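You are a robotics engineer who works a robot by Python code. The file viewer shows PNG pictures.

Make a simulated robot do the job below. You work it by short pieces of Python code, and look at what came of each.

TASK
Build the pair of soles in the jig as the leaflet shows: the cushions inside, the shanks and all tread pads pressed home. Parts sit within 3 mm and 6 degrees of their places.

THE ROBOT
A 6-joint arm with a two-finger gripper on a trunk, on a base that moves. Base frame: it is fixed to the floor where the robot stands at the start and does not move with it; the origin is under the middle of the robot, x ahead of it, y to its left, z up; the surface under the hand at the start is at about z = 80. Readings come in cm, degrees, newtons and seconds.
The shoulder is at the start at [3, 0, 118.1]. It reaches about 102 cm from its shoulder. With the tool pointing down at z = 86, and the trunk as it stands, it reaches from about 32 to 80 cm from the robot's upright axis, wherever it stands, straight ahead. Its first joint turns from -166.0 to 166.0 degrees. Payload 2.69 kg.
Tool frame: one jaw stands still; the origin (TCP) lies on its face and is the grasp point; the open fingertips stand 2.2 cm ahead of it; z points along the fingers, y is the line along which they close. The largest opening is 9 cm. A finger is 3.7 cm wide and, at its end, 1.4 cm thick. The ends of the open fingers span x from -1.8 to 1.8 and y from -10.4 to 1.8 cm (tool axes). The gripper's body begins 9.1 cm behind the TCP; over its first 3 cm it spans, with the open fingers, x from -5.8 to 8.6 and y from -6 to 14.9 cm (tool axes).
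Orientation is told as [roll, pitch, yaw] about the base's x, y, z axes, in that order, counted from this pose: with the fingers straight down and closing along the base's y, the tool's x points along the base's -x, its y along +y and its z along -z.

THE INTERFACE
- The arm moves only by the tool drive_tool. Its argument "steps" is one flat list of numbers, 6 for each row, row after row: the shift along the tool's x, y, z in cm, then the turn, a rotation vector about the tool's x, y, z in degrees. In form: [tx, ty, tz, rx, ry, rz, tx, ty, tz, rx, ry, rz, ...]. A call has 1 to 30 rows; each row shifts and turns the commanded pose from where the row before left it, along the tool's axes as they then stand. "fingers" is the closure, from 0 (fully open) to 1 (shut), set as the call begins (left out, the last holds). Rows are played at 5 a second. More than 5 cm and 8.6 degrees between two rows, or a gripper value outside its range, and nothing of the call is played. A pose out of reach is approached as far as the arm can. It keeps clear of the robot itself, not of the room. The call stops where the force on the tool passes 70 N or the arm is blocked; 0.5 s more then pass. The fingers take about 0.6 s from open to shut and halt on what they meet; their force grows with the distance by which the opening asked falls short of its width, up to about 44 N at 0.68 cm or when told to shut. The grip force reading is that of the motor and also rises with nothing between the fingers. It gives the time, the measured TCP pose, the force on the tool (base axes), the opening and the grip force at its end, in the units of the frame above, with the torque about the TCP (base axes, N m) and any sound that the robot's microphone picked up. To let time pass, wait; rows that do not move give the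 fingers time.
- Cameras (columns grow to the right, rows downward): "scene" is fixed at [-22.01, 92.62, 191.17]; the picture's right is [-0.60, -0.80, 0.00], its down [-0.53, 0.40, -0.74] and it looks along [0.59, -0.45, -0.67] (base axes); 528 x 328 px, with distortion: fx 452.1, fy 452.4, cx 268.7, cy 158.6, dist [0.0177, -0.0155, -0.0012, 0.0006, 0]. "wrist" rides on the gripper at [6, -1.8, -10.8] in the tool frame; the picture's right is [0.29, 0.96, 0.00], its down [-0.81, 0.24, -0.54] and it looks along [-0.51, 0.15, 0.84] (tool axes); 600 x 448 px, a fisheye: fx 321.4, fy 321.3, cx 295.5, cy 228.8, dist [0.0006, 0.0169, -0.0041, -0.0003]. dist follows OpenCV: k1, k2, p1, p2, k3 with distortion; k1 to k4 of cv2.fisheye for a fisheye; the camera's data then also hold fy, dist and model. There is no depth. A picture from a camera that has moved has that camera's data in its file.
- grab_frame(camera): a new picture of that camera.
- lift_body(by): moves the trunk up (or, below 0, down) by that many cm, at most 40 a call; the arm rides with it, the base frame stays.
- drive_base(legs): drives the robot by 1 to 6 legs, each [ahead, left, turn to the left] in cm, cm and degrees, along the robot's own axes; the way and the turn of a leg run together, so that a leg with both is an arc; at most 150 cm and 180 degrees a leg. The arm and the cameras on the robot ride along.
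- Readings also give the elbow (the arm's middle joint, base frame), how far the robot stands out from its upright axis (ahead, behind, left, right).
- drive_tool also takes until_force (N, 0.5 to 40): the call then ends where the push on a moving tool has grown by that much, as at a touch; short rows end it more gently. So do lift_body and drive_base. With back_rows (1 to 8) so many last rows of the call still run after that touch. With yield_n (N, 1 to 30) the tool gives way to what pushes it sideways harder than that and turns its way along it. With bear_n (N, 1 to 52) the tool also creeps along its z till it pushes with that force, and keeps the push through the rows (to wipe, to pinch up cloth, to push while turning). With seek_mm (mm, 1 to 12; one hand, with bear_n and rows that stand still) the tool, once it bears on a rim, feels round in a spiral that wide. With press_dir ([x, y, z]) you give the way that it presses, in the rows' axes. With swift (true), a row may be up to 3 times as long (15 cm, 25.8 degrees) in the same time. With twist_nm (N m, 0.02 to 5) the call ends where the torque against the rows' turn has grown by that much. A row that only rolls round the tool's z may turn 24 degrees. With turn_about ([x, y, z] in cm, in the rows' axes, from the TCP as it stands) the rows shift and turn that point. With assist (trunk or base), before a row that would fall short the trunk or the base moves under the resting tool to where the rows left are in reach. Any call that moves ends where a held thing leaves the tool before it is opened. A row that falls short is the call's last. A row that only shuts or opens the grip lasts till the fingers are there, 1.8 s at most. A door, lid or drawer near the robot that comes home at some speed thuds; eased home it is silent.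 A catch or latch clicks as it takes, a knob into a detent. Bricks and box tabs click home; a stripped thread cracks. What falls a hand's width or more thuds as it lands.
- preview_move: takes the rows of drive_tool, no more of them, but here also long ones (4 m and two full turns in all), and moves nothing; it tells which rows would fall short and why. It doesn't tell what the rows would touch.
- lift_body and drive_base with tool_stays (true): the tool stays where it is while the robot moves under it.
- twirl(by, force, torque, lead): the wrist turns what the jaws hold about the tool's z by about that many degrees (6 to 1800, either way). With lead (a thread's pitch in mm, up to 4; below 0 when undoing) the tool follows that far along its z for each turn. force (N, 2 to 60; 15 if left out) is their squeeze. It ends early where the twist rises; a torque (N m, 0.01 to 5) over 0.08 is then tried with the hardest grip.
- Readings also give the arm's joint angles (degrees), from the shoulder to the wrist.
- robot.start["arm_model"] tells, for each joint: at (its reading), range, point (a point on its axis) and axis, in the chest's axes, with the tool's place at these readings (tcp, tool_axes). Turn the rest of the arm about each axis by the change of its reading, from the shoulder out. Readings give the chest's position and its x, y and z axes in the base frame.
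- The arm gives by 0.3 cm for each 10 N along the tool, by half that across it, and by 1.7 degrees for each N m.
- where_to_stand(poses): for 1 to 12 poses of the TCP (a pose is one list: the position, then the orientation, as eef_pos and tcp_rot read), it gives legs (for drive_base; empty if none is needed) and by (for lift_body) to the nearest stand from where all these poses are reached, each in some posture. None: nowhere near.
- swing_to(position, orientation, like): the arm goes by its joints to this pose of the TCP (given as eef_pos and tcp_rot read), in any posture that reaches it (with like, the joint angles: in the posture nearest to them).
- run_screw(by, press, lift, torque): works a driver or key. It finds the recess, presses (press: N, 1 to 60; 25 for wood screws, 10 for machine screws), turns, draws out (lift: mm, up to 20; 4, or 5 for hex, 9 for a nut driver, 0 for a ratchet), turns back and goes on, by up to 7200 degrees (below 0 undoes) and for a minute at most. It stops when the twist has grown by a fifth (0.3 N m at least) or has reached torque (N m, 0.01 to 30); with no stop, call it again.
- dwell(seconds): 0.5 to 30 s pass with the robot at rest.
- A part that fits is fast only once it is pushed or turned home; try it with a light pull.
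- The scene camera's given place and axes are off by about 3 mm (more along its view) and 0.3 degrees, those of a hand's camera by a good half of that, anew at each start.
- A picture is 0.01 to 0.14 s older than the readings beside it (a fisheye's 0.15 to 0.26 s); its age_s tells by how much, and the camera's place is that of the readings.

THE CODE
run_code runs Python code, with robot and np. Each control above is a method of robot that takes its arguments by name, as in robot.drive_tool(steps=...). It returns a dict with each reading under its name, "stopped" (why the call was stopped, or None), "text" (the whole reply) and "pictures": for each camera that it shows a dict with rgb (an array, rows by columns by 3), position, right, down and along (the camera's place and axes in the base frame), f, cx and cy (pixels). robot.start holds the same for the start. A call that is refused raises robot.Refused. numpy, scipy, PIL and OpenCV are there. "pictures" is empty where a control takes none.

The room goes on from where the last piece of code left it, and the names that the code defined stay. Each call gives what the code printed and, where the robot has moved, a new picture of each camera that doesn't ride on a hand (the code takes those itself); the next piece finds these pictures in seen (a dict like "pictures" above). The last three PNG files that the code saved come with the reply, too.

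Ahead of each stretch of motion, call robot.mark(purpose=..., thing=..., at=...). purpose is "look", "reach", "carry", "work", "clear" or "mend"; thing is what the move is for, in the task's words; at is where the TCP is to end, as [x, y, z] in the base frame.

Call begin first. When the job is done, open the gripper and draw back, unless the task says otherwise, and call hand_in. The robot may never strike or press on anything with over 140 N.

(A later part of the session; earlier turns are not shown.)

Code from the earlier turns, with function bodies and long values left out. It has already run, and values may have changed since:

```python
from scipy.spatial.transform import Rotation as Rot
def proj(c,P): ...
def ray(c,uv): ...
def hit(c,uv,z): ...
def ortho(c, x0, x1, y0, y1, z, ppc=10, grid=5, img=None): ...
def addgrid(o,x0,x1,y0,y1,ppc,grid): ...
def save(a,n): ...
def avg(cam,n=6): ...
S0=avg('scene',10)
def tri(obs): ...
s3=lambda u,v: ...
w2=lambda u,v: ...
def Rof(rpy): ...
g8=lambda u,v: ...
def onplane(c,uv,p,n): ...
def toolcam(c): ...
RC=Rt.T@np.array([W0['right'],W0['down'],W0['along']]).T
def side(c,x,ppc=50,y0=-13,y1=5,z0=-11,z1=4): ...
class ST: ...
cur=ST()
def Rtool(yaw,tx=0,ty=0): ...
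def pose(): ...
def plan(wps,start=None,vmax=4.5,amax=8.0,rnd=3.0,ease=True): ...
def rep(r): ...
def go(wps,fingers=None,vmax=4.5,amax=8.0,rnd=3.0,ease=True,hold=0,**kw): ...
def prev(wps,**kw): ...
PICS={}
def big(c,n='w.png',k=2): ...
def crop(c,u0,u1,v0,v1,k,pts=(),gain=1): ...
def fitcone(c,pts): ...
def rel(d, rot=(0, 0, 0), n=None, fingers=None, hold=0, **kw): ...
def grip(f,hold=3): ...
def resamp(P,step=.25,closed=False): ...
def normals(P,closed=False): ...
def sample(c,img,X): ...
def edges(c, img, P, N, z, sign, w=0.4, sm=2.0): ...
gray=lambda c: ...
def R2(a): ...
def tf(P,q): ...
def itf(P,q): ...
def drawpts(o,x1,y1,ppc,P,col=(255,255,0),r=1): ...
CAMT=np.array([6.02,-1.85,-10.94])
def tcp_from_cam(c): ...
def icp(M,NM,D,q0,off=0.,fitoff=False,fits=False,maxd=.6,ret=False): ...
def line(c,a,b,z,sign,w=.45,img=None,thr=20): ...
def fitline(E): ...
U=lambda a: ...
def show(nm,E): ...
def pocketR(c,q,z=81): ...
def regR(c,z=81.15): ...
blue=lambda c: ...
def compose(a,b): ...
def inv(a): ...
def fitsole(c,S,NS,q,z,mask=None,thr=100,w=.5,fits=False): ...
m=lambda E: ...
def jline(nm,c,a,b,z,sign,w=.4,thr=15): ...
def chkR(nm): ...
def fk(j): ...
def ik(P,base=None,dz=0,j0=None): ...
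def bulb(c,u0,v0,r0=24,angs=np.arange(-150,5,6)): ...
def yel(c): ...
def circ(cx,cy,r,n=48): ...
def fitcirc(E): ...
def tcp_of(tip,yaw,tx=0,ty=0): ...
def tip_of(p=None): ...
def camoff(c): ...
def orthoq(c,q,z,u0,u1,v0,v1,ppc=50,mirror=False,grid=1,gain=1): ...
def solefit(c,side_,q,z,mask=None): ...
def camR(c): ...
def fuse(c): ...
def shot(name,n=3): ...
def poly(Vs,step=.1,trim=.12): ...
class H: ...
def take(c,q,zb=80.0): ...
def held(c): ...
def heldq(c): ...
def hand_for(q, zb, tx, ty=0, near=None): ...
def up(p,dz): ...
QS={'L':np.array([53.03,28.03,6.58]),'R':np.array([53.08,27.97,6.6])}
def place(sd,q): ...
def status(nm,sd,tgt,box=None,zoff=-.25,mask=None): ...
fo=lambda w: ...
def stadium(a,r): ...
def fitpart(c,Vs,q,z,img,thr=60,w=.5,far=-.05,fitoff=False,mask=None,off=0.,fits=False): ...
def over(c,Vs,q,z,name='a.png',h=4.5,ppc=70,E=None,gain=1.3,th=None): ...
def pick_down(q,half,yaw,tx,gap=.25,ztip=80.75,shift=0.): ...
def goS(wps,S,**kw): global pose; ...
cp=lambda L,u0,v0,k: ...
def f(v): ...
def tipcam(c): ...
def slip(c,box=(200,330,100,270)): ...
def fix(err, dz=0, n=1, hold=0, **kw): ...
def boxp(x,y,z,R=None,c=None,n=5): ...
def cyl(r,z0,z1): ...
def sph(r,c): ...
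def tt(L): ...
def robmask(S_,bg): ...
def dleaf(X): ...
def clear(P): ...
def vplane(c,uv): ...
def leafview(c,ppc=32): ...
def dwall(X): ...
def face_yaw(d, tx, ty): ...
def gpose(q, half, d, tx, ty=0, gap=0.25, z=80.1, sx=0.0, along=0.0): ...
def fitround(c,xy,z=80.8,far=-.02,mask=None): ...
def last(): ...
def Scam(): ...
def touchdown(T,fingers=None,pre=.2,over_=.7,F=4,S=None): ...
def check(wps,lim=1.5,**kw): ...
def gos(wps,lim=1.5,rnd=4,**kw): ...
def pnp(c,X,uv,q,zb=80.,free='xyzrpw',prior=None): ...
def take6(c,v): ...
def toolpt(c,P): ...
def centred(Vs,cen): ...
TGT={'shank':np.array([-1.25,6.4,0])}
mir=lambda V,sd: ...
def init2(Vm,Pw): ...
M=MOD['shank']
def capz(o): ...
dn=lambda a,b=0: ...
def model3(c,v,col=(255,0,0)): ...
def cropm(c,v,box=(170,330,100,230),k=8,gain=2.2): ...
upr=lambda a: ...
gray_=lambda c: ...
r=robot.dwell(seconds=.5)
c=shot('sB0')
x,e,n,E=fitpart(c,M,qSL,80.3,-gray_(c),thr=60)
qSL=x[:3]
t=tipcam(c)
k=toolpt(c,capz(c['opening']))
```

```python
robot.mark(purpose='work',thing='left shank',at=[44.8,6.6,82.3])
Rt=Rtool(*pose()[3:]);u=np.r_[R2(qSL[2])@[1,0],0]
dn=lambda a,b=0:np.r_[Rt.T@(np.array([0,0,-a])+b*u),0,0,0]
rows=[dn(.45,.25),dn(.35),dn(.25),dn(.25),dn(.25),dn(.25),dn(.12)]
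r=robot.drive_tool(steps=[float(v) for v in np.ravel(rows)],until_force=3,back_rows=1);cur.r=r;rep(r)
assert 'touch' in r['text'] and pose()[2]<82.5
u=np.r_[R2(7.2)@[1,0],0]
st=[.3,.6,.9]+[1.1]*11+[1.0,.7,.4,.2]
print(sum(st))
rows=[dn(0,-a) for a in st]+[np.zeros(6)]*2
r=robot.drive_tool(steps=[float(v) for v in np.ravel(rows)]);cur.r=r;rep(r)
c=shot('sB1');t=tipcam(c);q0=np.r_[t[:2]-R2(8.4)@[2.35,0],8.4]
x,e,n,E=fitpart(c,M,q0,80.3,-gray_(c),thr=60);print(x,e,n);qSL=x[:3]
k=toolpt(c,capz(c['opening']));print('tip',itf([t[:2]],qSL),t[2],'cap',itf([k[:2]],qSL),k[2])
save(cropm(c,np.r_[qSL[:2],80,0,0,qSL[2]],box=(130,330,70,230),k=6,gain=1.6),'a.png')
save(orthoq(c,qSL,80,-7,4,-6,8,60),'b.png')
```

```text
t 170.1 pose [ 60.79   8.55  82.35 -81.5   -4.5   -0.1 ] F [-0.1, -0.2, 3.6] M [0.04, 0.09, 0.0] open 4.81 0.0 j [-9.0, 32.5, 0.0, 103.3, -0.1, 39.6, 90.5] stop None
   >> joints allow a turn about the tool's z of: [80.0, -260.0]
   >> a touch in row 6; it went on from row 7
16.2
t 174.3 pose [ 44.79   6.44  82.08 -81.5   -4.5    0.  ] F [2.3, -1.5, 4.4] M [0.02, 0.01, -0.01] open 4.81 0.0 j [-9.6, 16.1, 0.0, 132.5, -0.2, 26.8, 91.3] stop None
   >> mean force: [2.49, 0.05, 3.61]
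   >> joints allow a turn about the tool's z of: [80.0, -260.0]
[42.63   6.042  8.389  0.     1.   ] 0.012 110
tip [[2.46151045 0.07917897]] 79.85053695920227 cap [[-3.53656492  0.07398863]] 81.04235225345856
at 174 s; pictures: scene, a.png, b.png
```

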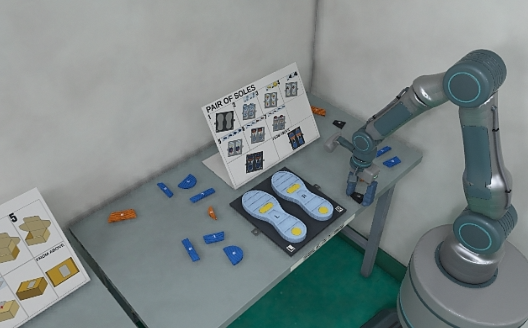

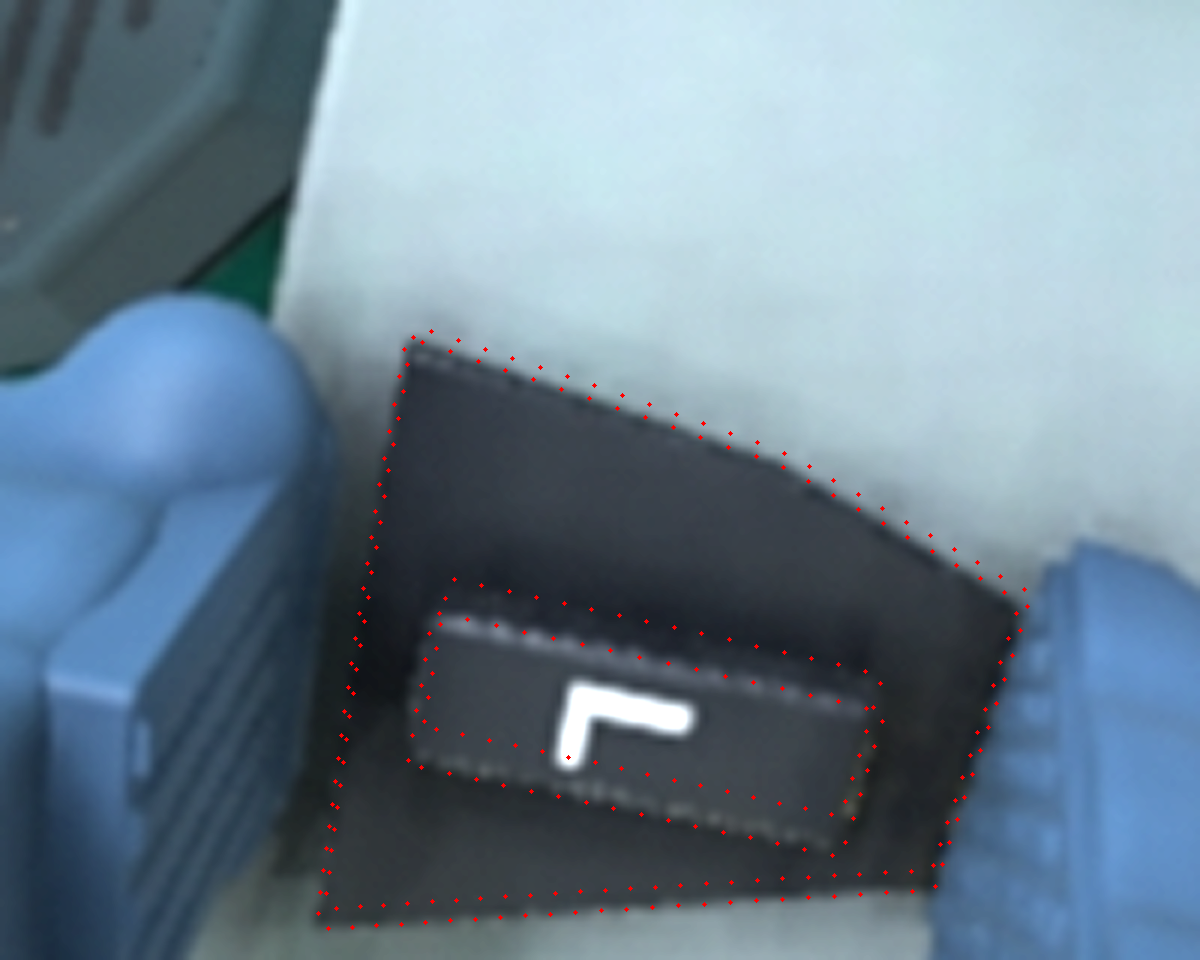

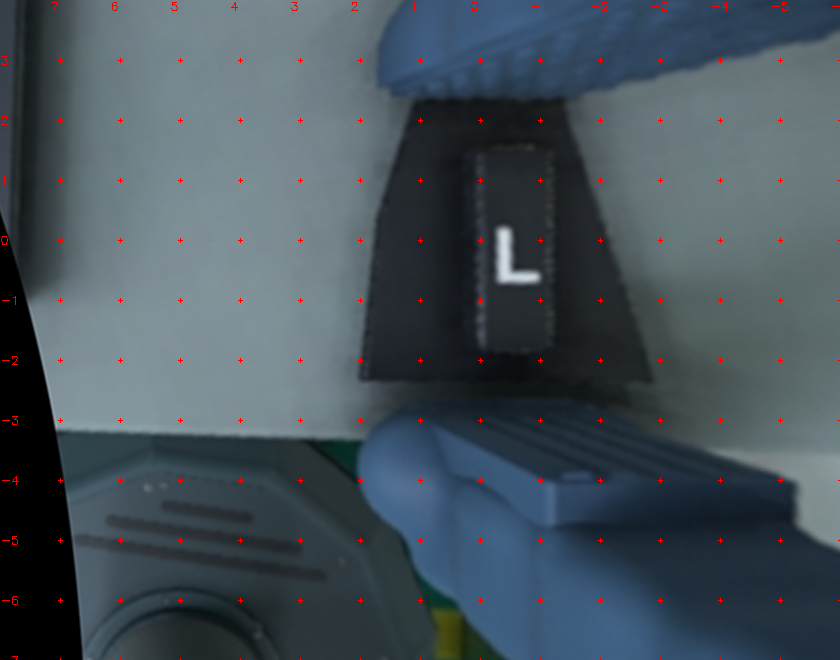

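```python
def tip_of(P): return P[:3]+Rtool(*P[3:])@[0,0,2.2]
P=pose();T0=tip_of(P);u=np.r_[R2(8.4)@[1,0],0]
def rows_of(Q):
    rows=[]
    for a,b in zip(Q[:-1],Q[1:]):
        Ra,Rb=Rtool(*a[3:]),Rtool(*b[3:]);rows.append(np.r_[Ra.T@(b[:3]-a[:3]),np.degrees(Rot.from_matrix(Ra.T@Rb).as_rotvec())])
    return np.array(rows)
def play(rows,hold=0,**kw):
    rows=np.vstack([rows,np.zeros((hold,6))])
    if 'fingers' in kw: kw['fingers']=float(kw['fingers'])
    r=robot.drive_tool(steps=[float(v) for v in np.ravel(rows)],**kw);cur.r=r;cur.yaw=pose()[3];rep(r);return r
Q=[P]+[tcp_of(T0-u*s,P[3],tx,P[5]) for s,tx in [(.3,-4.5),(.7,-4.5),(1.05,-5.5),(1.3,-7.5),(1.42,-10),(1.42,-12.3),(1.42,-13.5)]]
print(ik(Q[-1]))
play(rows_of(Q),hold=2)
c=shot('sB2');t=tipcam(c);q0=np.r_[t[:2]-R2(8.4)@[2.45,0],8.4]
x,e,n,E=fitpart(c,M,q0,80.3,-gray_(c),thr=60);print(x,e,n);qSL=x[:3]
k=toolpt(c,capz(c['opening']));print('tip',itf([t[:2]],qSL),t[2],'cap',itf([k[:2]],qSL),k[2])
save(cropm(c,np.r_[qSL[:2],80,0,0,qSL[2]],box=(130,330,70,230),k=6,gain=1.6),'a.png')
save(orthoq(c,qSL,80,-7,4,-6,8,60),'b.png')
```

```text
(array([ -9.5,  12.4, 141.1,  -0.8,  13. ,  91.8]), 0.0)
t 176.1 pose [ 43.03   6.29  82.17 -81.7  -13.2    0.  ] F [0.8, 1.2, 4.1] M [0.03, -0.06, 0.0] open 4.85 0.2 j [-9.9, 11.8, 0.0, 141.3, -1.5, 13.5, 92.9] stop None
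   >> mean force: [0.89, 1.75, 4.19]
   >> joints allow a turn about the tool's z of: [80.0, -260.0]
[41.174  5.785  8.536  0.     1.   ] 0.013 145
tip [[2.53741455 0.17663288]] 79.95010739656797 cap [[-3.61220975  0.19345917]] 80.20878198673249
at 176 s; pictures: scene, a.png, b.png
```

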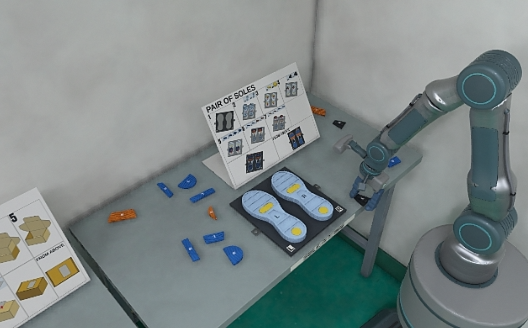

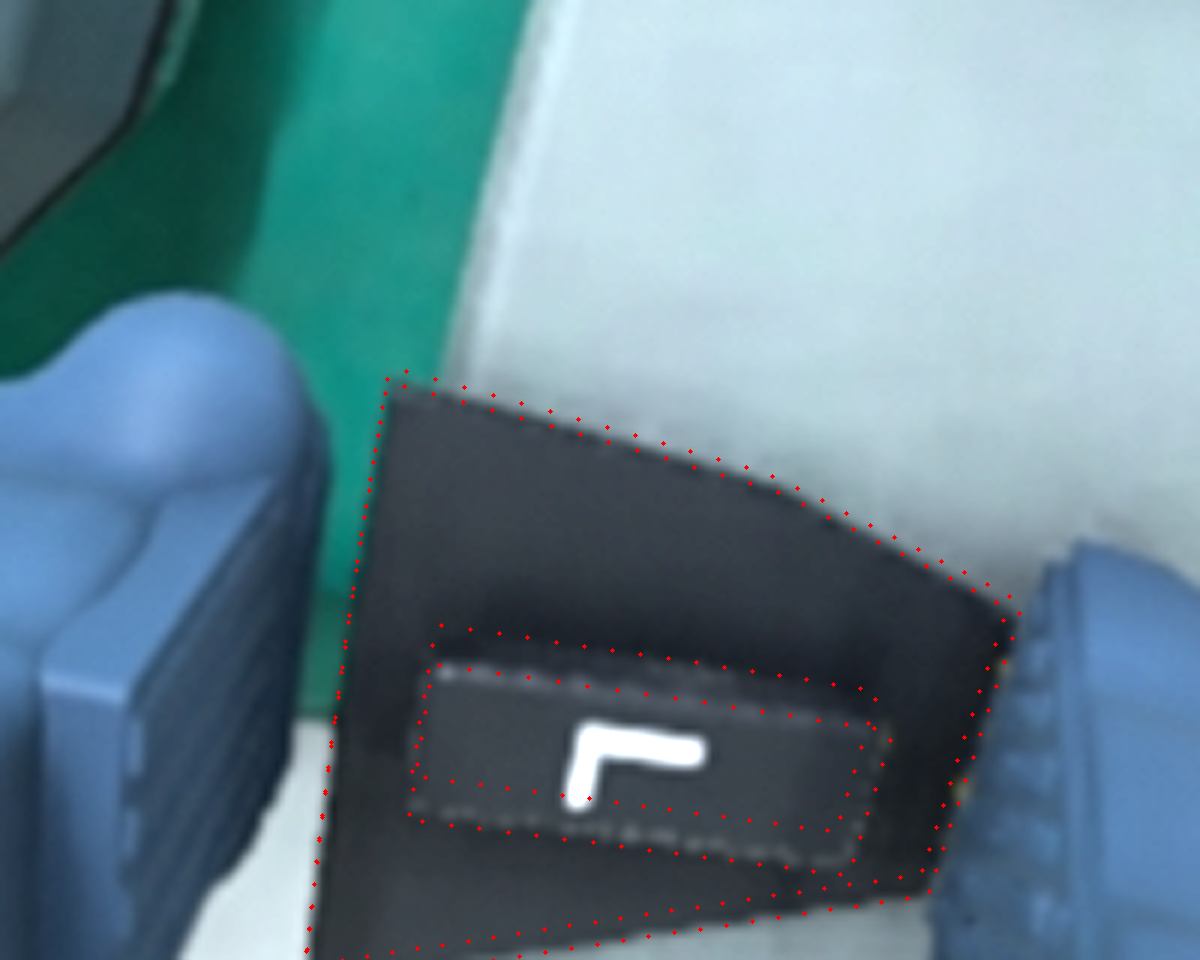

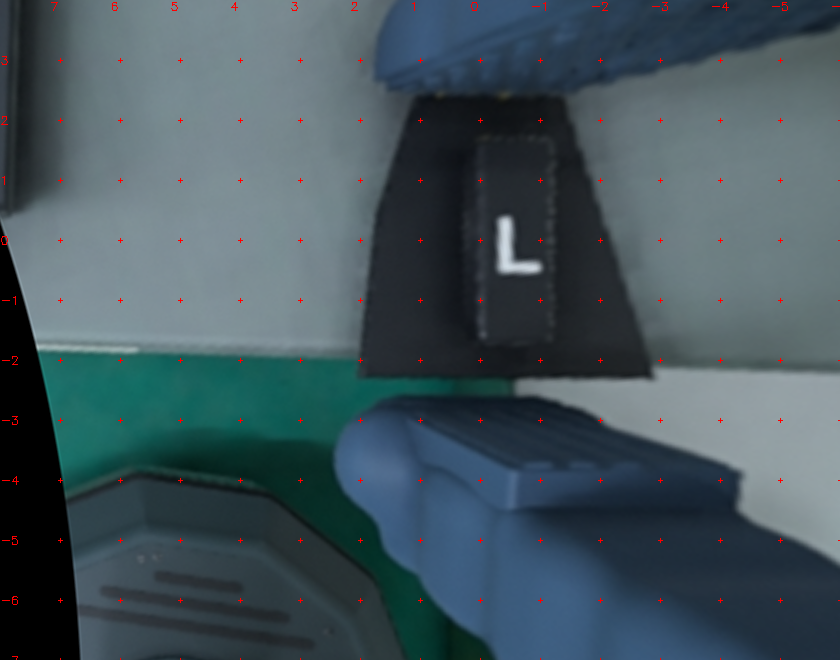

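```python
robot.mark(purpose='reach',thing='left shank',at=[43.0,6.3,82.2])
grip(fo(4.2),4)
c=shot('sB3');t=tipcam(c)
x,e,n,E=fitpart(c,M,qSL,80.3,-gray_(c),thr=60);print(x,e,n)
save(cropm(c,np.r_[x[:2],80,0,0,x[2]],box=(130,330,90,250),k=6,gain=1.6),'a.png')
```

```text
t 177.3 pose [ 43.02   6.28  82.17 -81.7  -13.2    0.  ] F [1.1, 1.4, 3.7] M [-0.04, -0.04, 0.01] open 4.27 0.1 j [-9.8, 11.7, 0.0, 141.4, -1.4, 13.5, 92.8] stop None
   >> mean force: [1.24, 2.09, 3.94]
   >> joints allow a turn about the tool's z of: [80.0, -260.0]
[41.137  5.564 13.394  0.     1.   ] 0.034 105
at 177 s; pictures: scene, a.png
```

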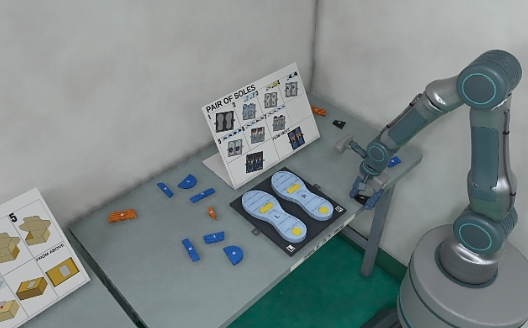

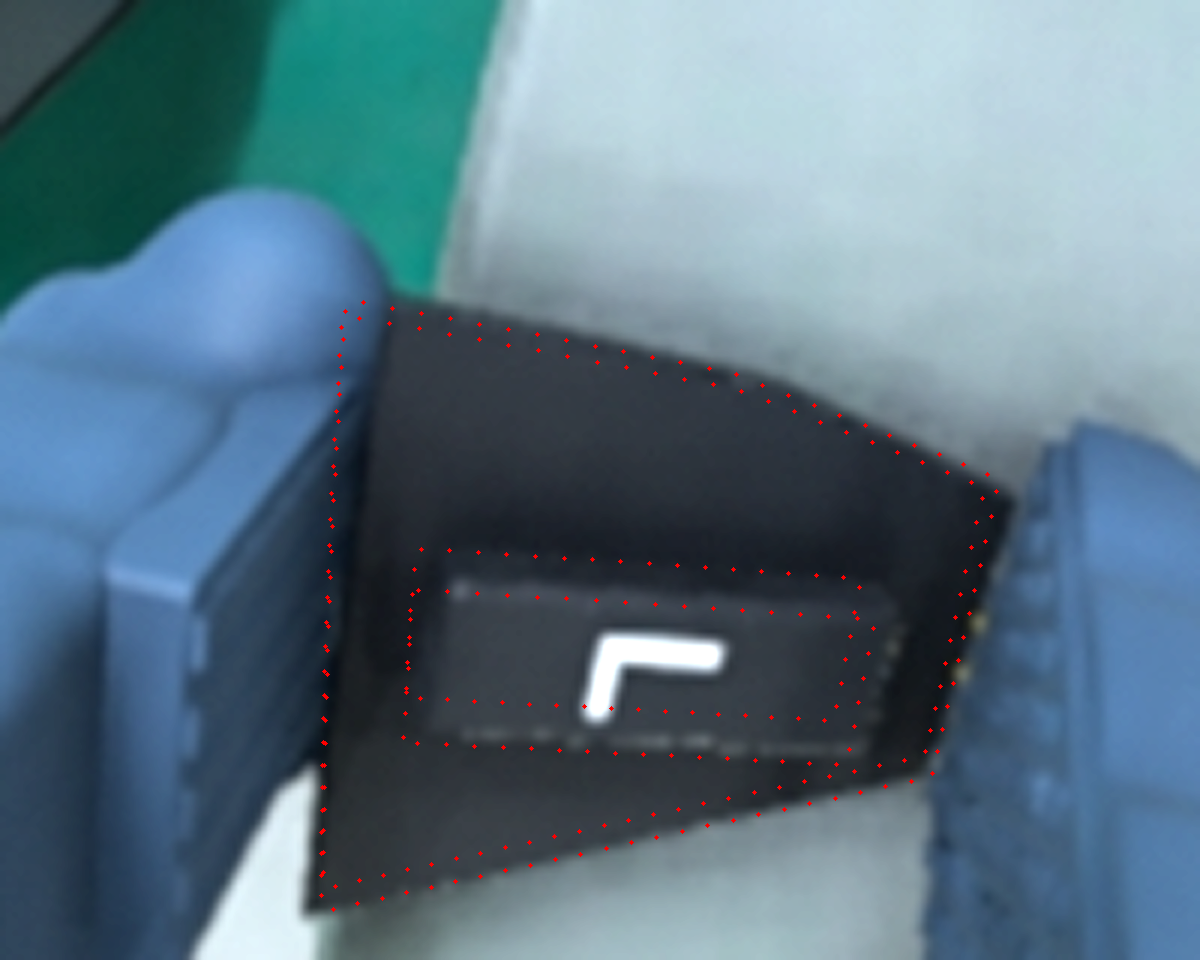

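```python
r=robot.dwell(seconds=.5);cur.r=r;rep(r)
c=shot('sB3b');a0=cropm(c,None,box=(130,330,90,270),k=5,gain=1.6)
grip(fo(3.88),3)
c=shot('sB4')
save(np.hstack([a0,cropm(c,None,box=(130,330,90,270),k=5,gain=1.6)]),'a.png')
```

```text
t 177.8 pose [ 43.02   6.28  82.17 -81.7  -13.2    0.  ] F [1.0, 1.2, 3.5] M [0.0, -0.05, 0.02] open 4.27 0.1 j [-9.8, 11.7, 0.0, 141.4, -1.4, 13.5, 92.8] stop None
   >> mean force: [1.23, 1.6, 3.8]
t 178.8 pose [ 42.92   6.24  82.16 -81.7  -13.2    0.  ] F [0.5, 2.2, 4.6] M [-0.04, -0.04, 0.02] open 4.13 16.6 j [-9.8, 11.7, 0.0, 141.4, -1.4, 13.5, 92.8] stop None
   >> mean force: [0.08, 1.24, 3.95]
   >> joints allow a turn about the tool's z of: [80.0, -260.0]
at 179 s; pictures: scene, a.png
```

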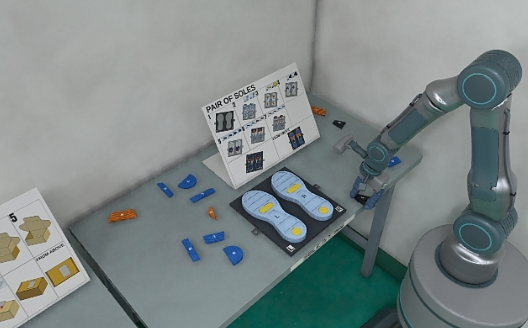

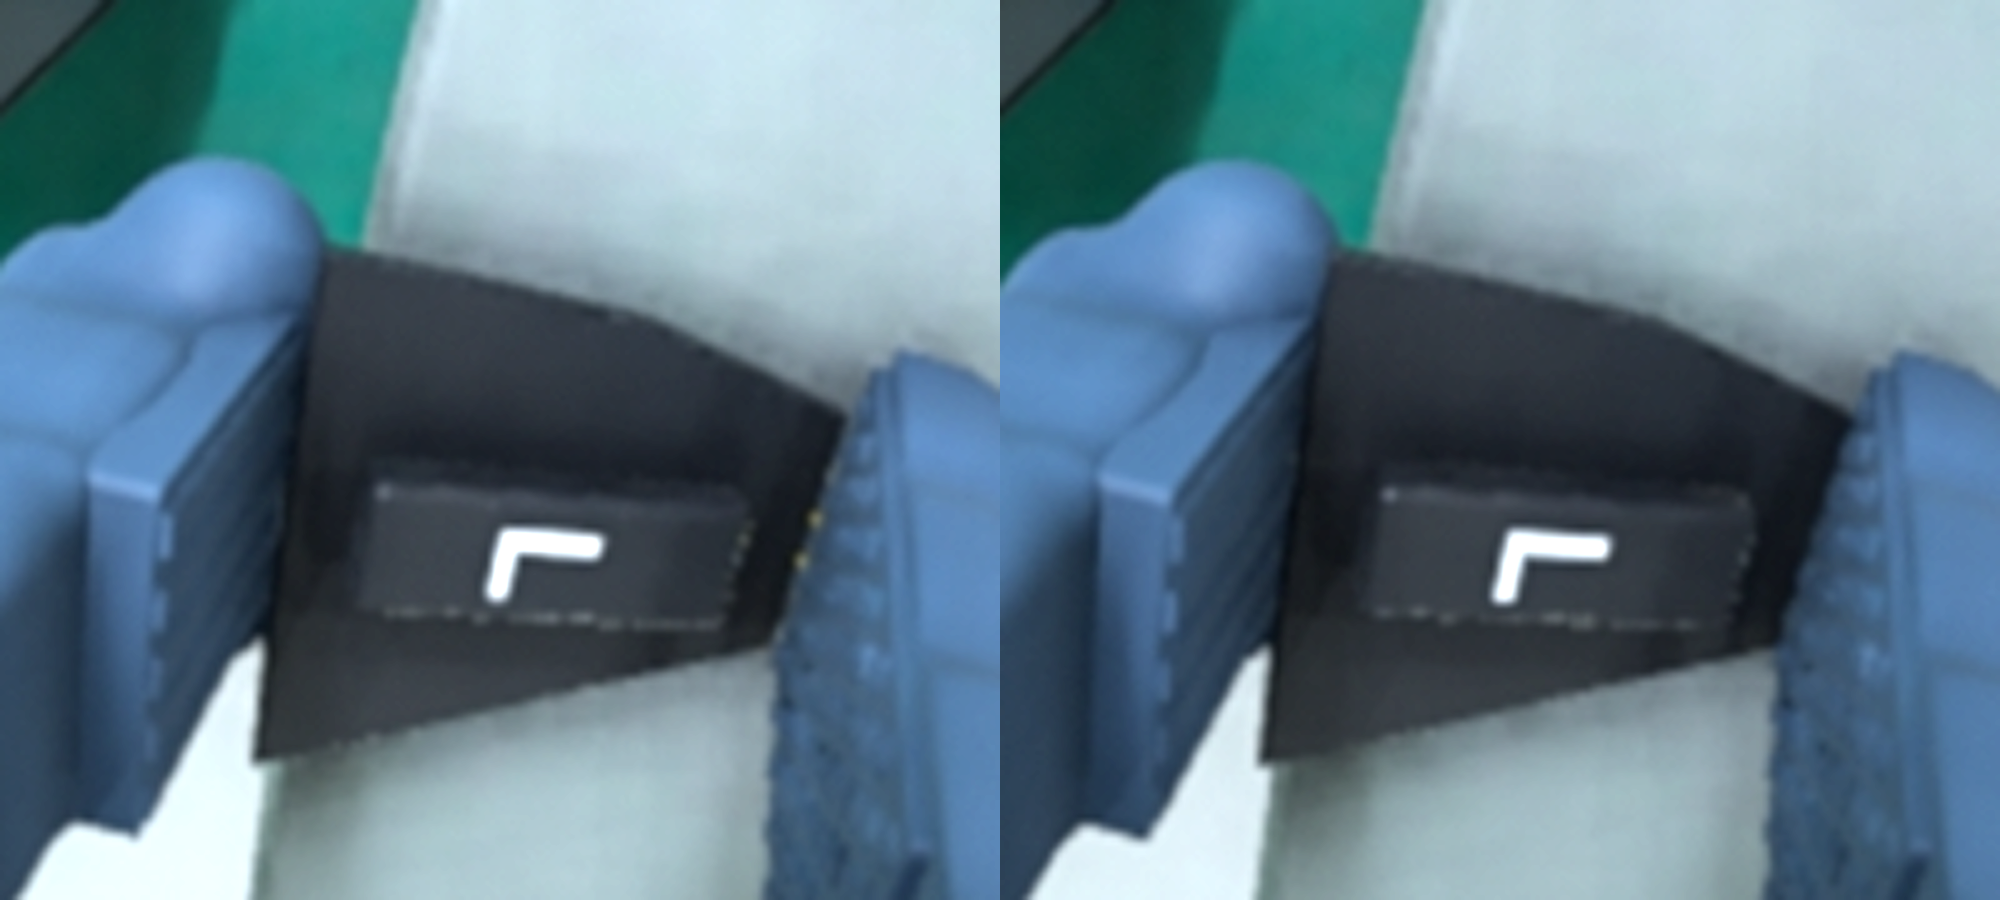

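```python
robot.mark(purpose='carry',thing='left shank',at=[46,7,85])
P=pose();u=np.r_[R2(8.4)@[1,0],0]
Q=[P]+[P+np.r_[u*a+[0,0,b],0,0,0] for a,b in [(0,.2),(0,.5),(.1,.85),(.5,1.3),(1.3,1.8),(2.3,2.2),(3.0,2.4)]]
play(rows_of(Q),hold=2)
c=shot('sB5')
save(np.hstack([cropm(PICS['sB4'],None,box=(130,330,90,270),k=5,gain=1.6),cropm(c,None,box=(130,330,90,270),k=5,gain=1.6)]),'a.png')
```

```text
t 180.7 pose [ 46.07   6.75  84.53 -81.7  -13.2    0.  ] F [-1.6, 0.7, -1.1] M [-0.02, -0.03, 0.0] open 4.07 16.6 j [-9.7, 11.4, 0.0, 135.6, -0.9, 19.5, 92.2] stop None
   >> mean force: [-0.13, -0.04, -0.15]
   >> joints allow a turn about the tool's z of: [80.0, -260.0]
at 181 s; pictures: scene, a.png
```

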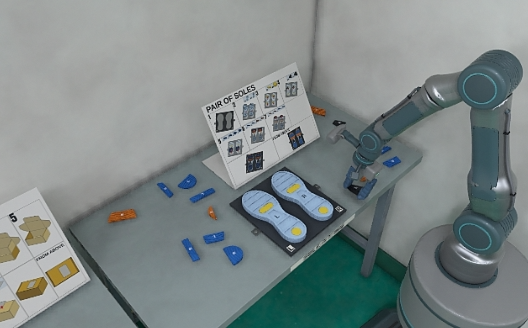

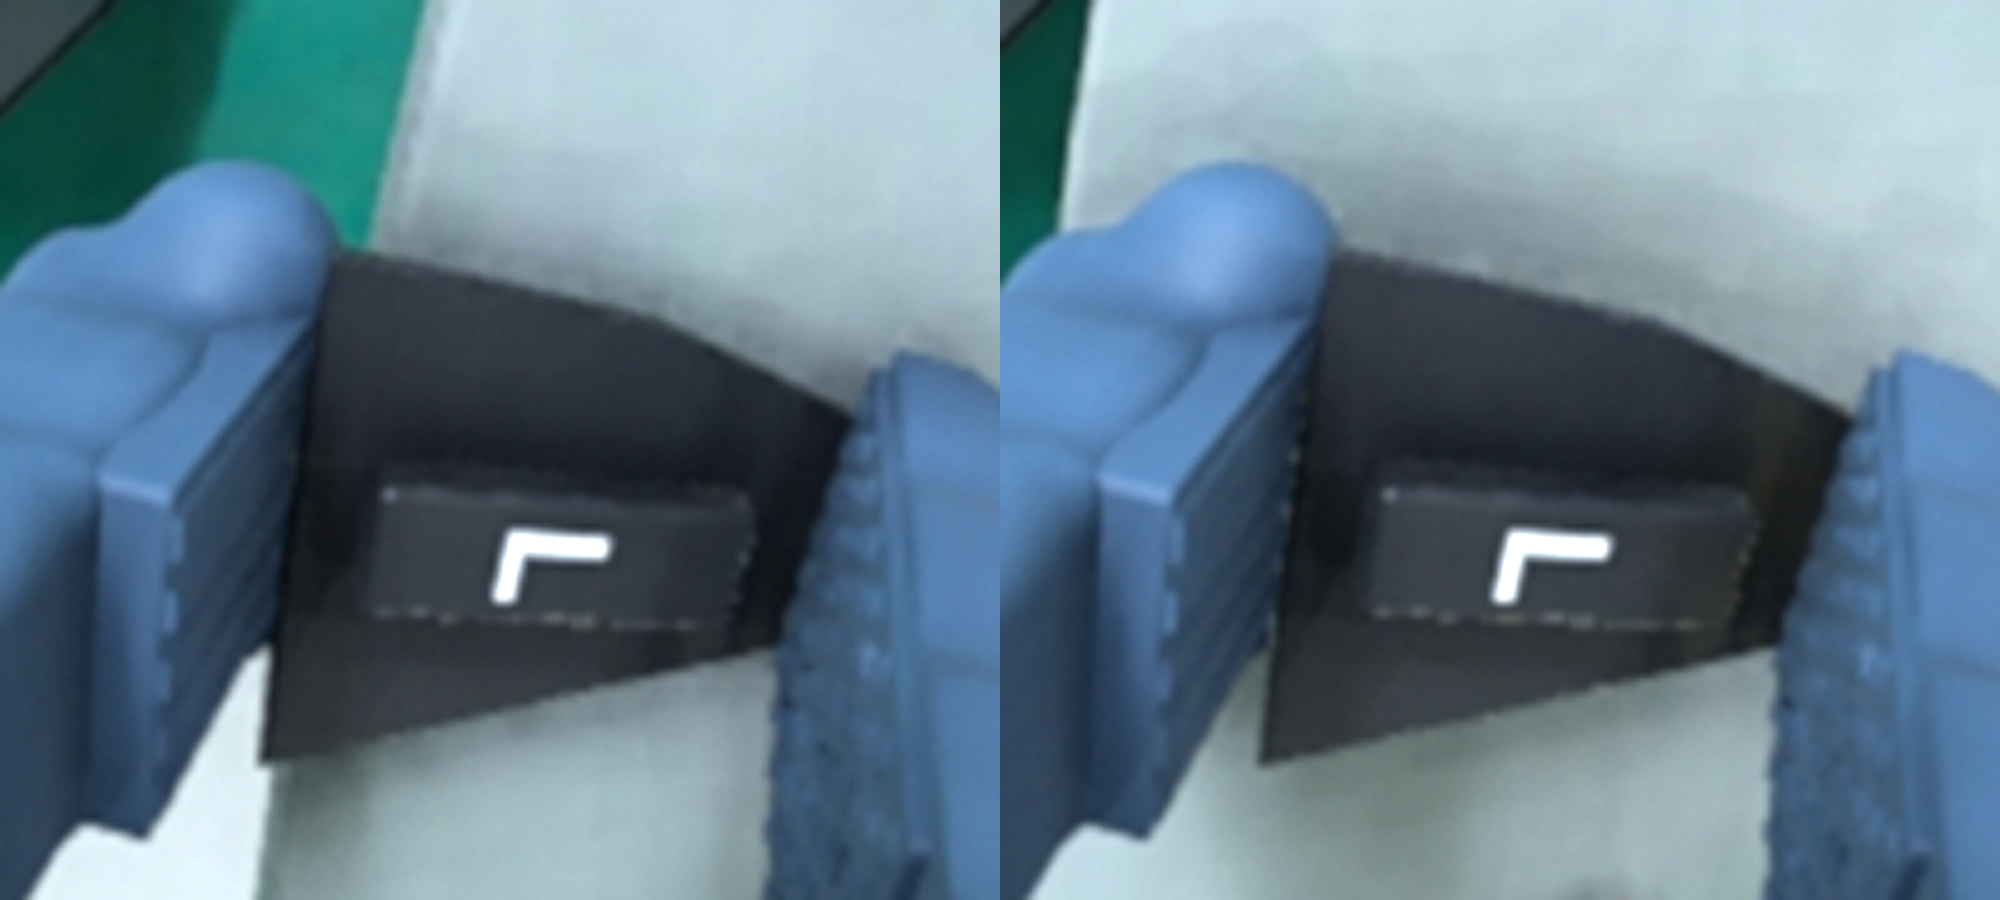

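```python
cB=PICS['sB2'];qf=compose(qSL,np.array([2.3,0,0]));take(cB,qf,zb=tipcam(cB)[2]+.03);H.ref=PICS['sB5']
print('edge in tool',RC@H.p+CAMT)
tgtF=np.array([TGT['shank'][0]+2.3,TGT['shank'][1],0])
T=hand_for(compose(QS['L'],tgtF),82.8,-4.3);print(T)
robot.mark(purpose='carry',thing='left shank',at=list(map(float,T[:3])))
P=pose()
gos([[48,11,88,P[3],-11,0],np.r_[T[0]-.5,T[1]-3,88,T[3:]],up(T,.9)],hold=2,vmax=3.2)
c,qs,zs,err,dz=status('sB6','L',tgtF,box=(-6,4,1,12),zoff=0)
slip(c,(130,330,90,270))
```

```text
edge in tool [-0.17946121 -0.22430749  2.11568382]
[ 53.23430881  34.69376278  85.05654675 -83.59035347  -4.3          0.        ]
rows 9 leaf 10.0 lamp wall 25.3 lamp ikerr 0 jmin [-36.8  11.7  94.4  -4.   19.8  91.9] jmax [ -9.6  33.7 135.1  -0.7  48.3 122.2]
t 183.6 pose [ 53.04  34.9   85.73 -83.29  -4.8   -0.3 ] F [0.7, -0.5, -0.4] M [-0.02, -0.03, 0.01] open 4.07 17.1 j [-37.3, 33.0, 0.0, 95.4, -3.5, 47.5, 122.9] stop None
   >> mean force: [0.03, -0.23, -0.25]
   >> joints allow a turn about the tool's z of: [50.0, -290.0]
sole [52.907 27.907  7.395] 82.75 0.031 162 | part [ 1.097  6.748 -0.544] err [ 0.047  0.348 -0.544] bottom over rim 0.85 part tilt [-8.5 -0.1]
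at 184 s; pictures: scene, b.png, c.png
```

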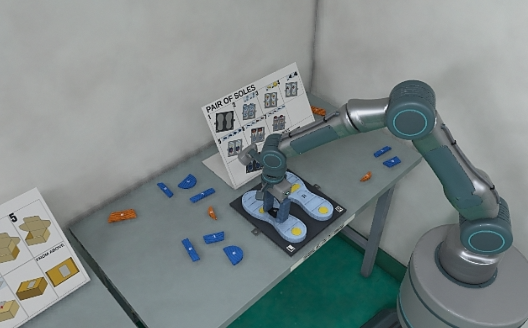

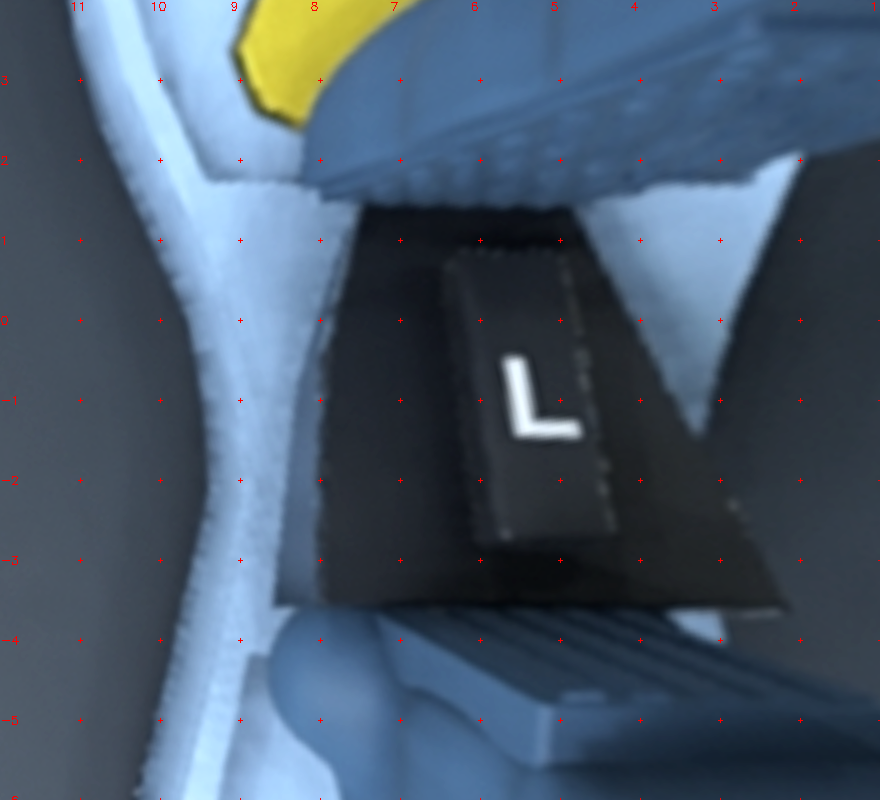

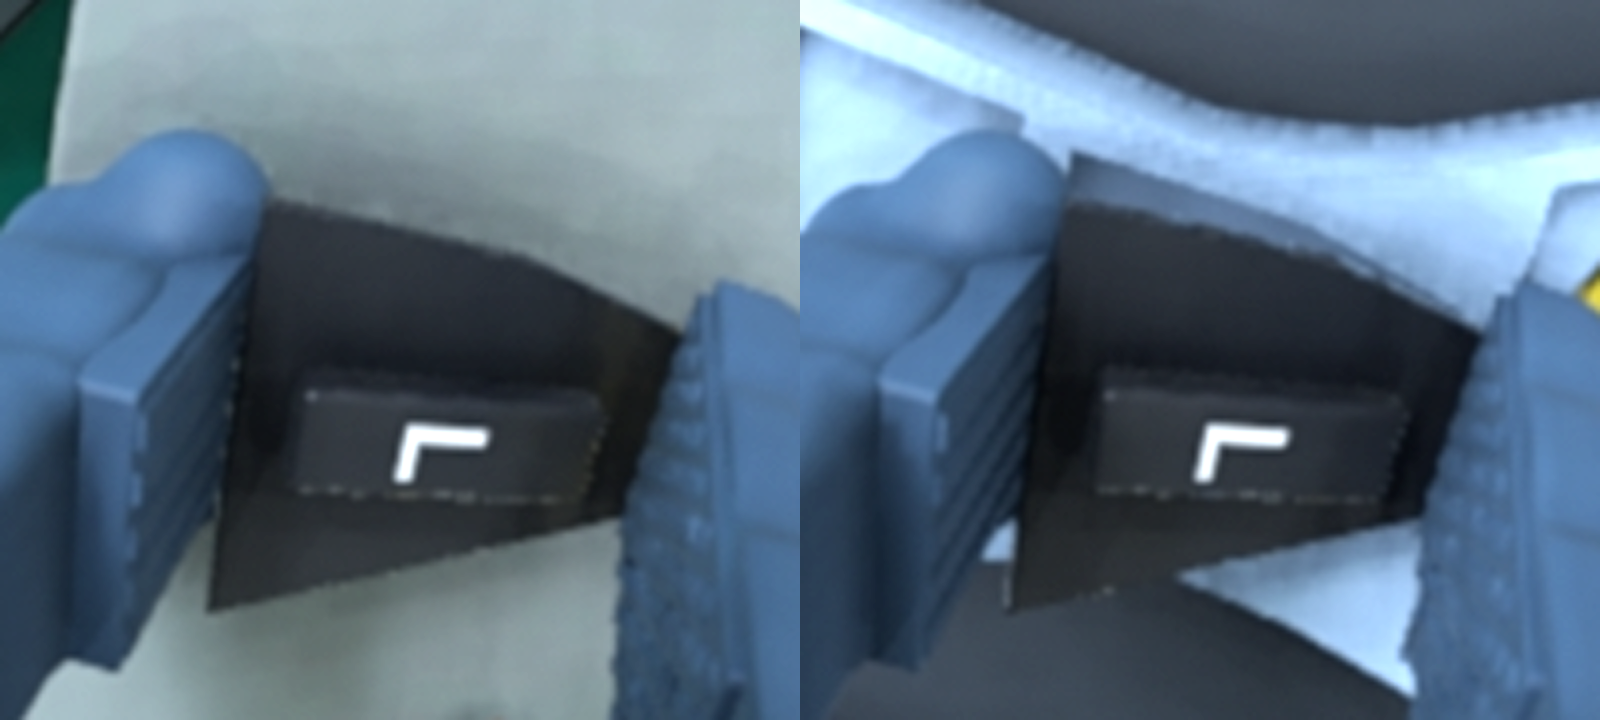

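```python
fix(np.array([err[0]+.08,err[1]-.03,0]),dz=-.55,n=2,hold=2)
c,qs,zs,err,dz=status('sB7','L',tgtF,box=(-6,4,1,12),zoff=0)
```

```text
t 184.5 pose [ 52.94  34.38  85.39 -83.29  -4.8   -0.3 ] F [0.2, -0.4, 0.3] M [-0.01, 0.04, 0.02] open 4.07 16.1 j [-37.1, 33.0, 0.0, 96.3, -3.5, 46.5, 122.7] stop None
   >> mean force: [0.14, -0.12, 0.3]
   >> joints allow a turn about the tool's z of: [50.0, -290.0]
sole [52.938 27.809  7.303] 82.89 0.029 172 | part [ 0.975  6.371 -0.477] err [-0.075 -0.029 -0.477] bottom over rim 0.28 part tilt [-8.4 -0.1]
at 185 s; pictures: scene, b.png
```

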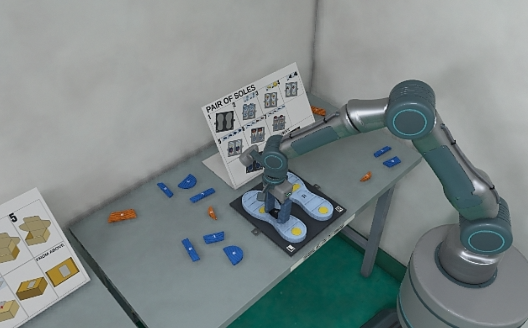

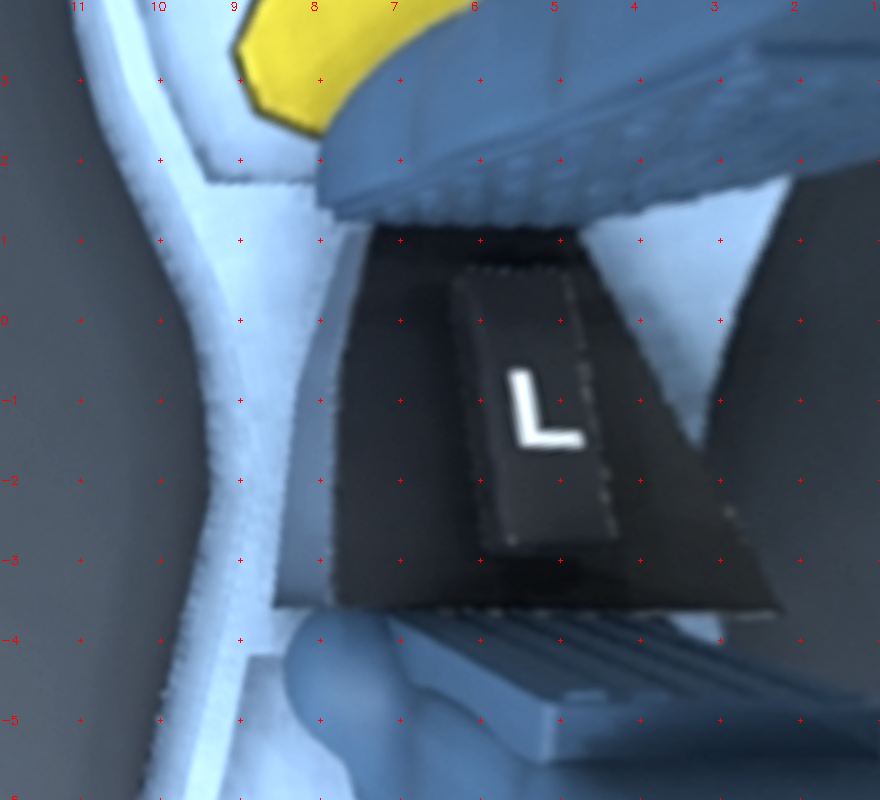

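```python
Rt=Rtool(*pose()[3:]);vv=np.r_[R2(6.6)@[0,1],0]
dn=lambda a,b=0:np.r_[Rt.T@(np.array([0,0,-a])+b*vv),0,0,0]
play([dn(.12,.03),dn(.12),dn(.12),dn(.12),dn(.12)],until_force=2)
c,qs,zs,err,dz=status('sB8','L',tgtF)
robot.mark(purpose='clear',thing='left shank',at=list(map(float,pose()[:3])))
grip(fo(5.0),4)
c=shot('sB9');qs,zs,e,n=solefit(c,'L',QS['L'],82.8);print(qs,zs)
save(orthoq(c,qs,zs,-6,4,1,12,80,gain=1.2),'b.png')
x,e,n,E=fitpart(c,M,compose(qs,TGT['shank']),zs+.05,-gray_(c),thr=60);print(compose(inv(qs),x[:3])-TGT['shank'],e,n)
```

```text
t 186.0 pose [ 52.85  34.47  85.04 -83.29  -4.8   -0.3 ] F [-0.4, -0.4, -0.2] M [0.01, 0.01, -0.01] open 4.07 16.4 j [-37.1, 33.2, 0.0, 96.5, -3.6, 46.1, 122.7] stop stopped in row 5: the force on the tool changed by as much as was asked; the commanded pose now lies on the row's line, as far along as the tool got
   >> joints allow a turn about the tool's z of: [50.0, -290.0]
   >> stopped in row 5: the force on the tool changed by as much as was asked; the commanded pose now lies on the row's line, as far along as the tool got
sole [52.919 27.827  7.366] 82.84 0.027 171 | part [ 0.931  6.376 -0.492] err [-0.119 -0.024 -0.492] bottom over rim -0.01 part tilt [-8.4 -0.2]
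t 187.1 pose [ 52.82  34.37  85.03 -83.29  -4.7   -0.3 ] F [0.9, -0.3, 0.1] M [-0.02, -0.01, 0.0] open 5.03 0.0 j [-37.1, 33.2, 0.0, 96.6, -3.6, 46.1, 122.7] stop None
   >> mean force: [0.11, -0.05, 0.14]
   >> joints allow a turn about the tool's z of: [50.0, -290.0]
[52.817 27.846  7.277] 82.87688772383595
[-0.26087858 -0.08979605  0.072     ] 0.018 142
at 187 s; pictures: scene, b.png
```

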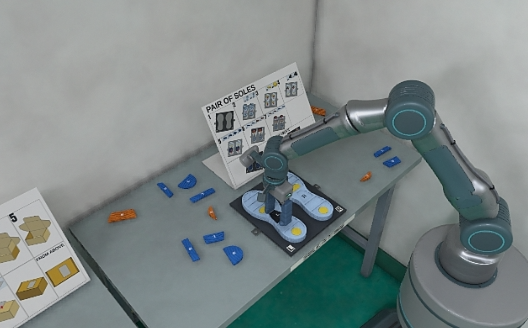

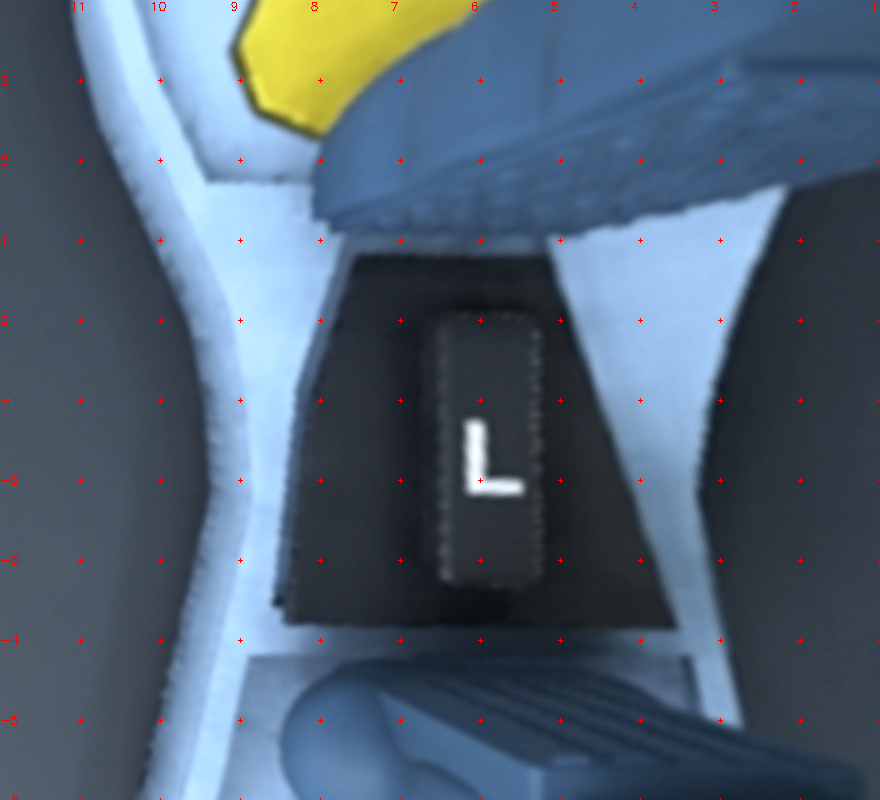

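```python
robot.mark(purpose='work',thing='left shank',at=[53.6,34.5,85.05])
uu=np.r_[R2(6.6)@[1,0],0]
rel(uu*.8+[0,0,.02],n=4,hold=2)
def shk(nm,sd):
    c=shot(nm);qs,zs,e,n=solefit(c,sd,QS[sd],82.8);print(qs,zs)
    save(orthoq(c,qs,zs,-6,4,1,12,80,gain=1.2,mirror=sd=='R'),'b.png')
    tg=place(sd,TGT['shank']);x,e,n,E=fitpart(c,mir(M,sd)[::1 if sd=='L' else -1],compose(qs,tg),zs+.05,-gray_(c),thr=60);print('err',np.round(compose(inv(qs),x[:3])-tg,2),e,n)
    t=tipcam(c);k=toolpt(c,capz(c['opening']));print('tip',itf([t[:2]],qs),round(t[2]-zs,2),'cap',itf([k[:2]],qs),round(k[2]-zs,2));return c,qs,zs
c,qs,zs=shk('sB10','L')
```

```text
t 188.4 pose [ 53.53  34.52  85.13 -83.19  -4.2   -0.2 ] F [-2.0, -0.7, 4.8] M [-0.05, 0.3, -0.02] open 5.05 2.6 j [-36.6, 34.2, 0.0, 94.6, -3.1, 47.6, 121.8] stop None
   >> mean force: [-1.87, 0.1, 4.54]
   >> joints allow a turn about the tool's z of: [50.0, -290.0]
[52.859 27.848  7.319] 82.76109468902796
err [-0.02 -0.01  0.36] 0.028 112
tip [[1.82722236 6.50465712]] 0.01 cap [[-4.40761811  6.5717    ]] 1.24
at 188 s; pictures: scene, b.png
```

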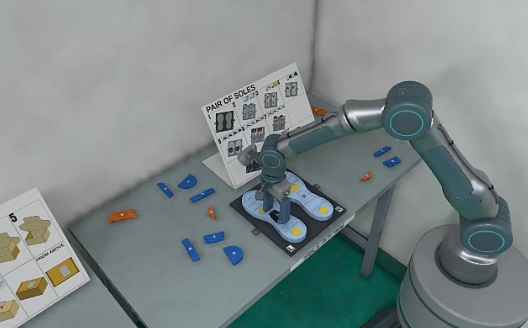

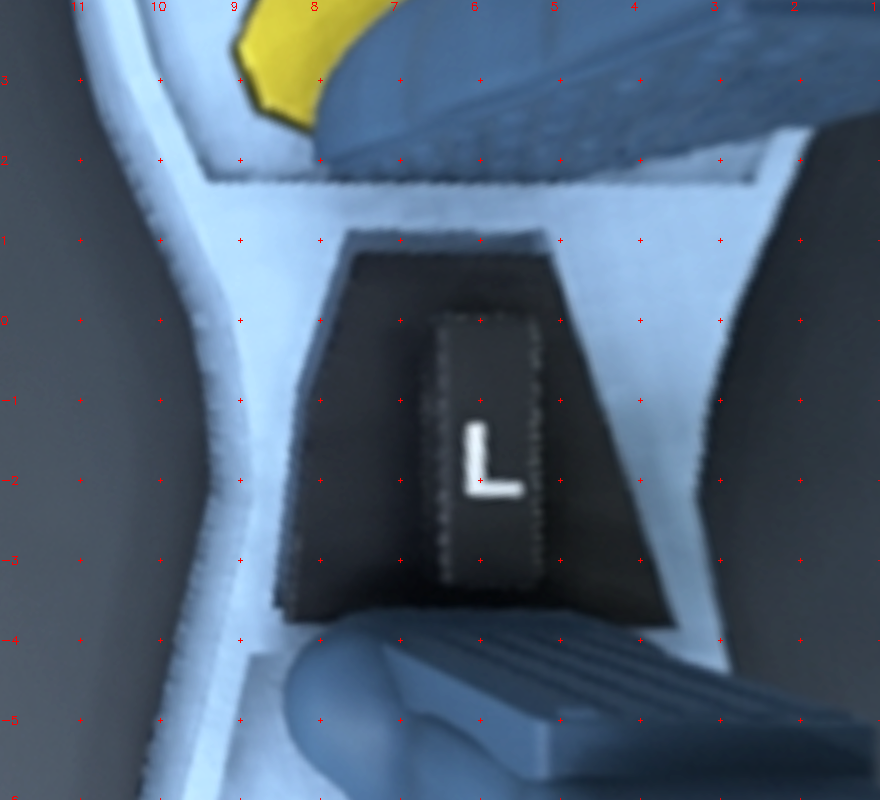

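```python
Rt=Rtool(*pose()[3:]);mv=lambda a,b:np.r_[Rt.T@(uu*a+[0,0,b]),0,0,0]
play([mv(0,.25),mv(.08,.15),mv(.18,0),mv(.15,0),mv(.12,0)],hold=2)
c,qs,zs=shk('sB11','L')
```

```text
t 190.0 pose [ 54.08  34.59  85.5  -83.19  -4.6   -0.3 ] F [0.3, -0.1, 1.1] M [0.0, 0.02, -0.02] open 5.02 0.1 j [-36.3, 34.3, 0.0, 93.8, -3.3, 47.8, 121.8] stop None
   >> mean force: [-0.4, 0.31, 0.84]
   >> joints allow a turn about the tool's z of: [50.0, -290.0]
[52.782 27.825  7.393] 82.8
err [ 0.07  0.   -1.04] 0.027 108
tip [[2.50721217 6.49821574]] 0.4 cap [[-3.70428771  6.57219888]] 1.6
at 190 s; pictures: scene, b.png
```

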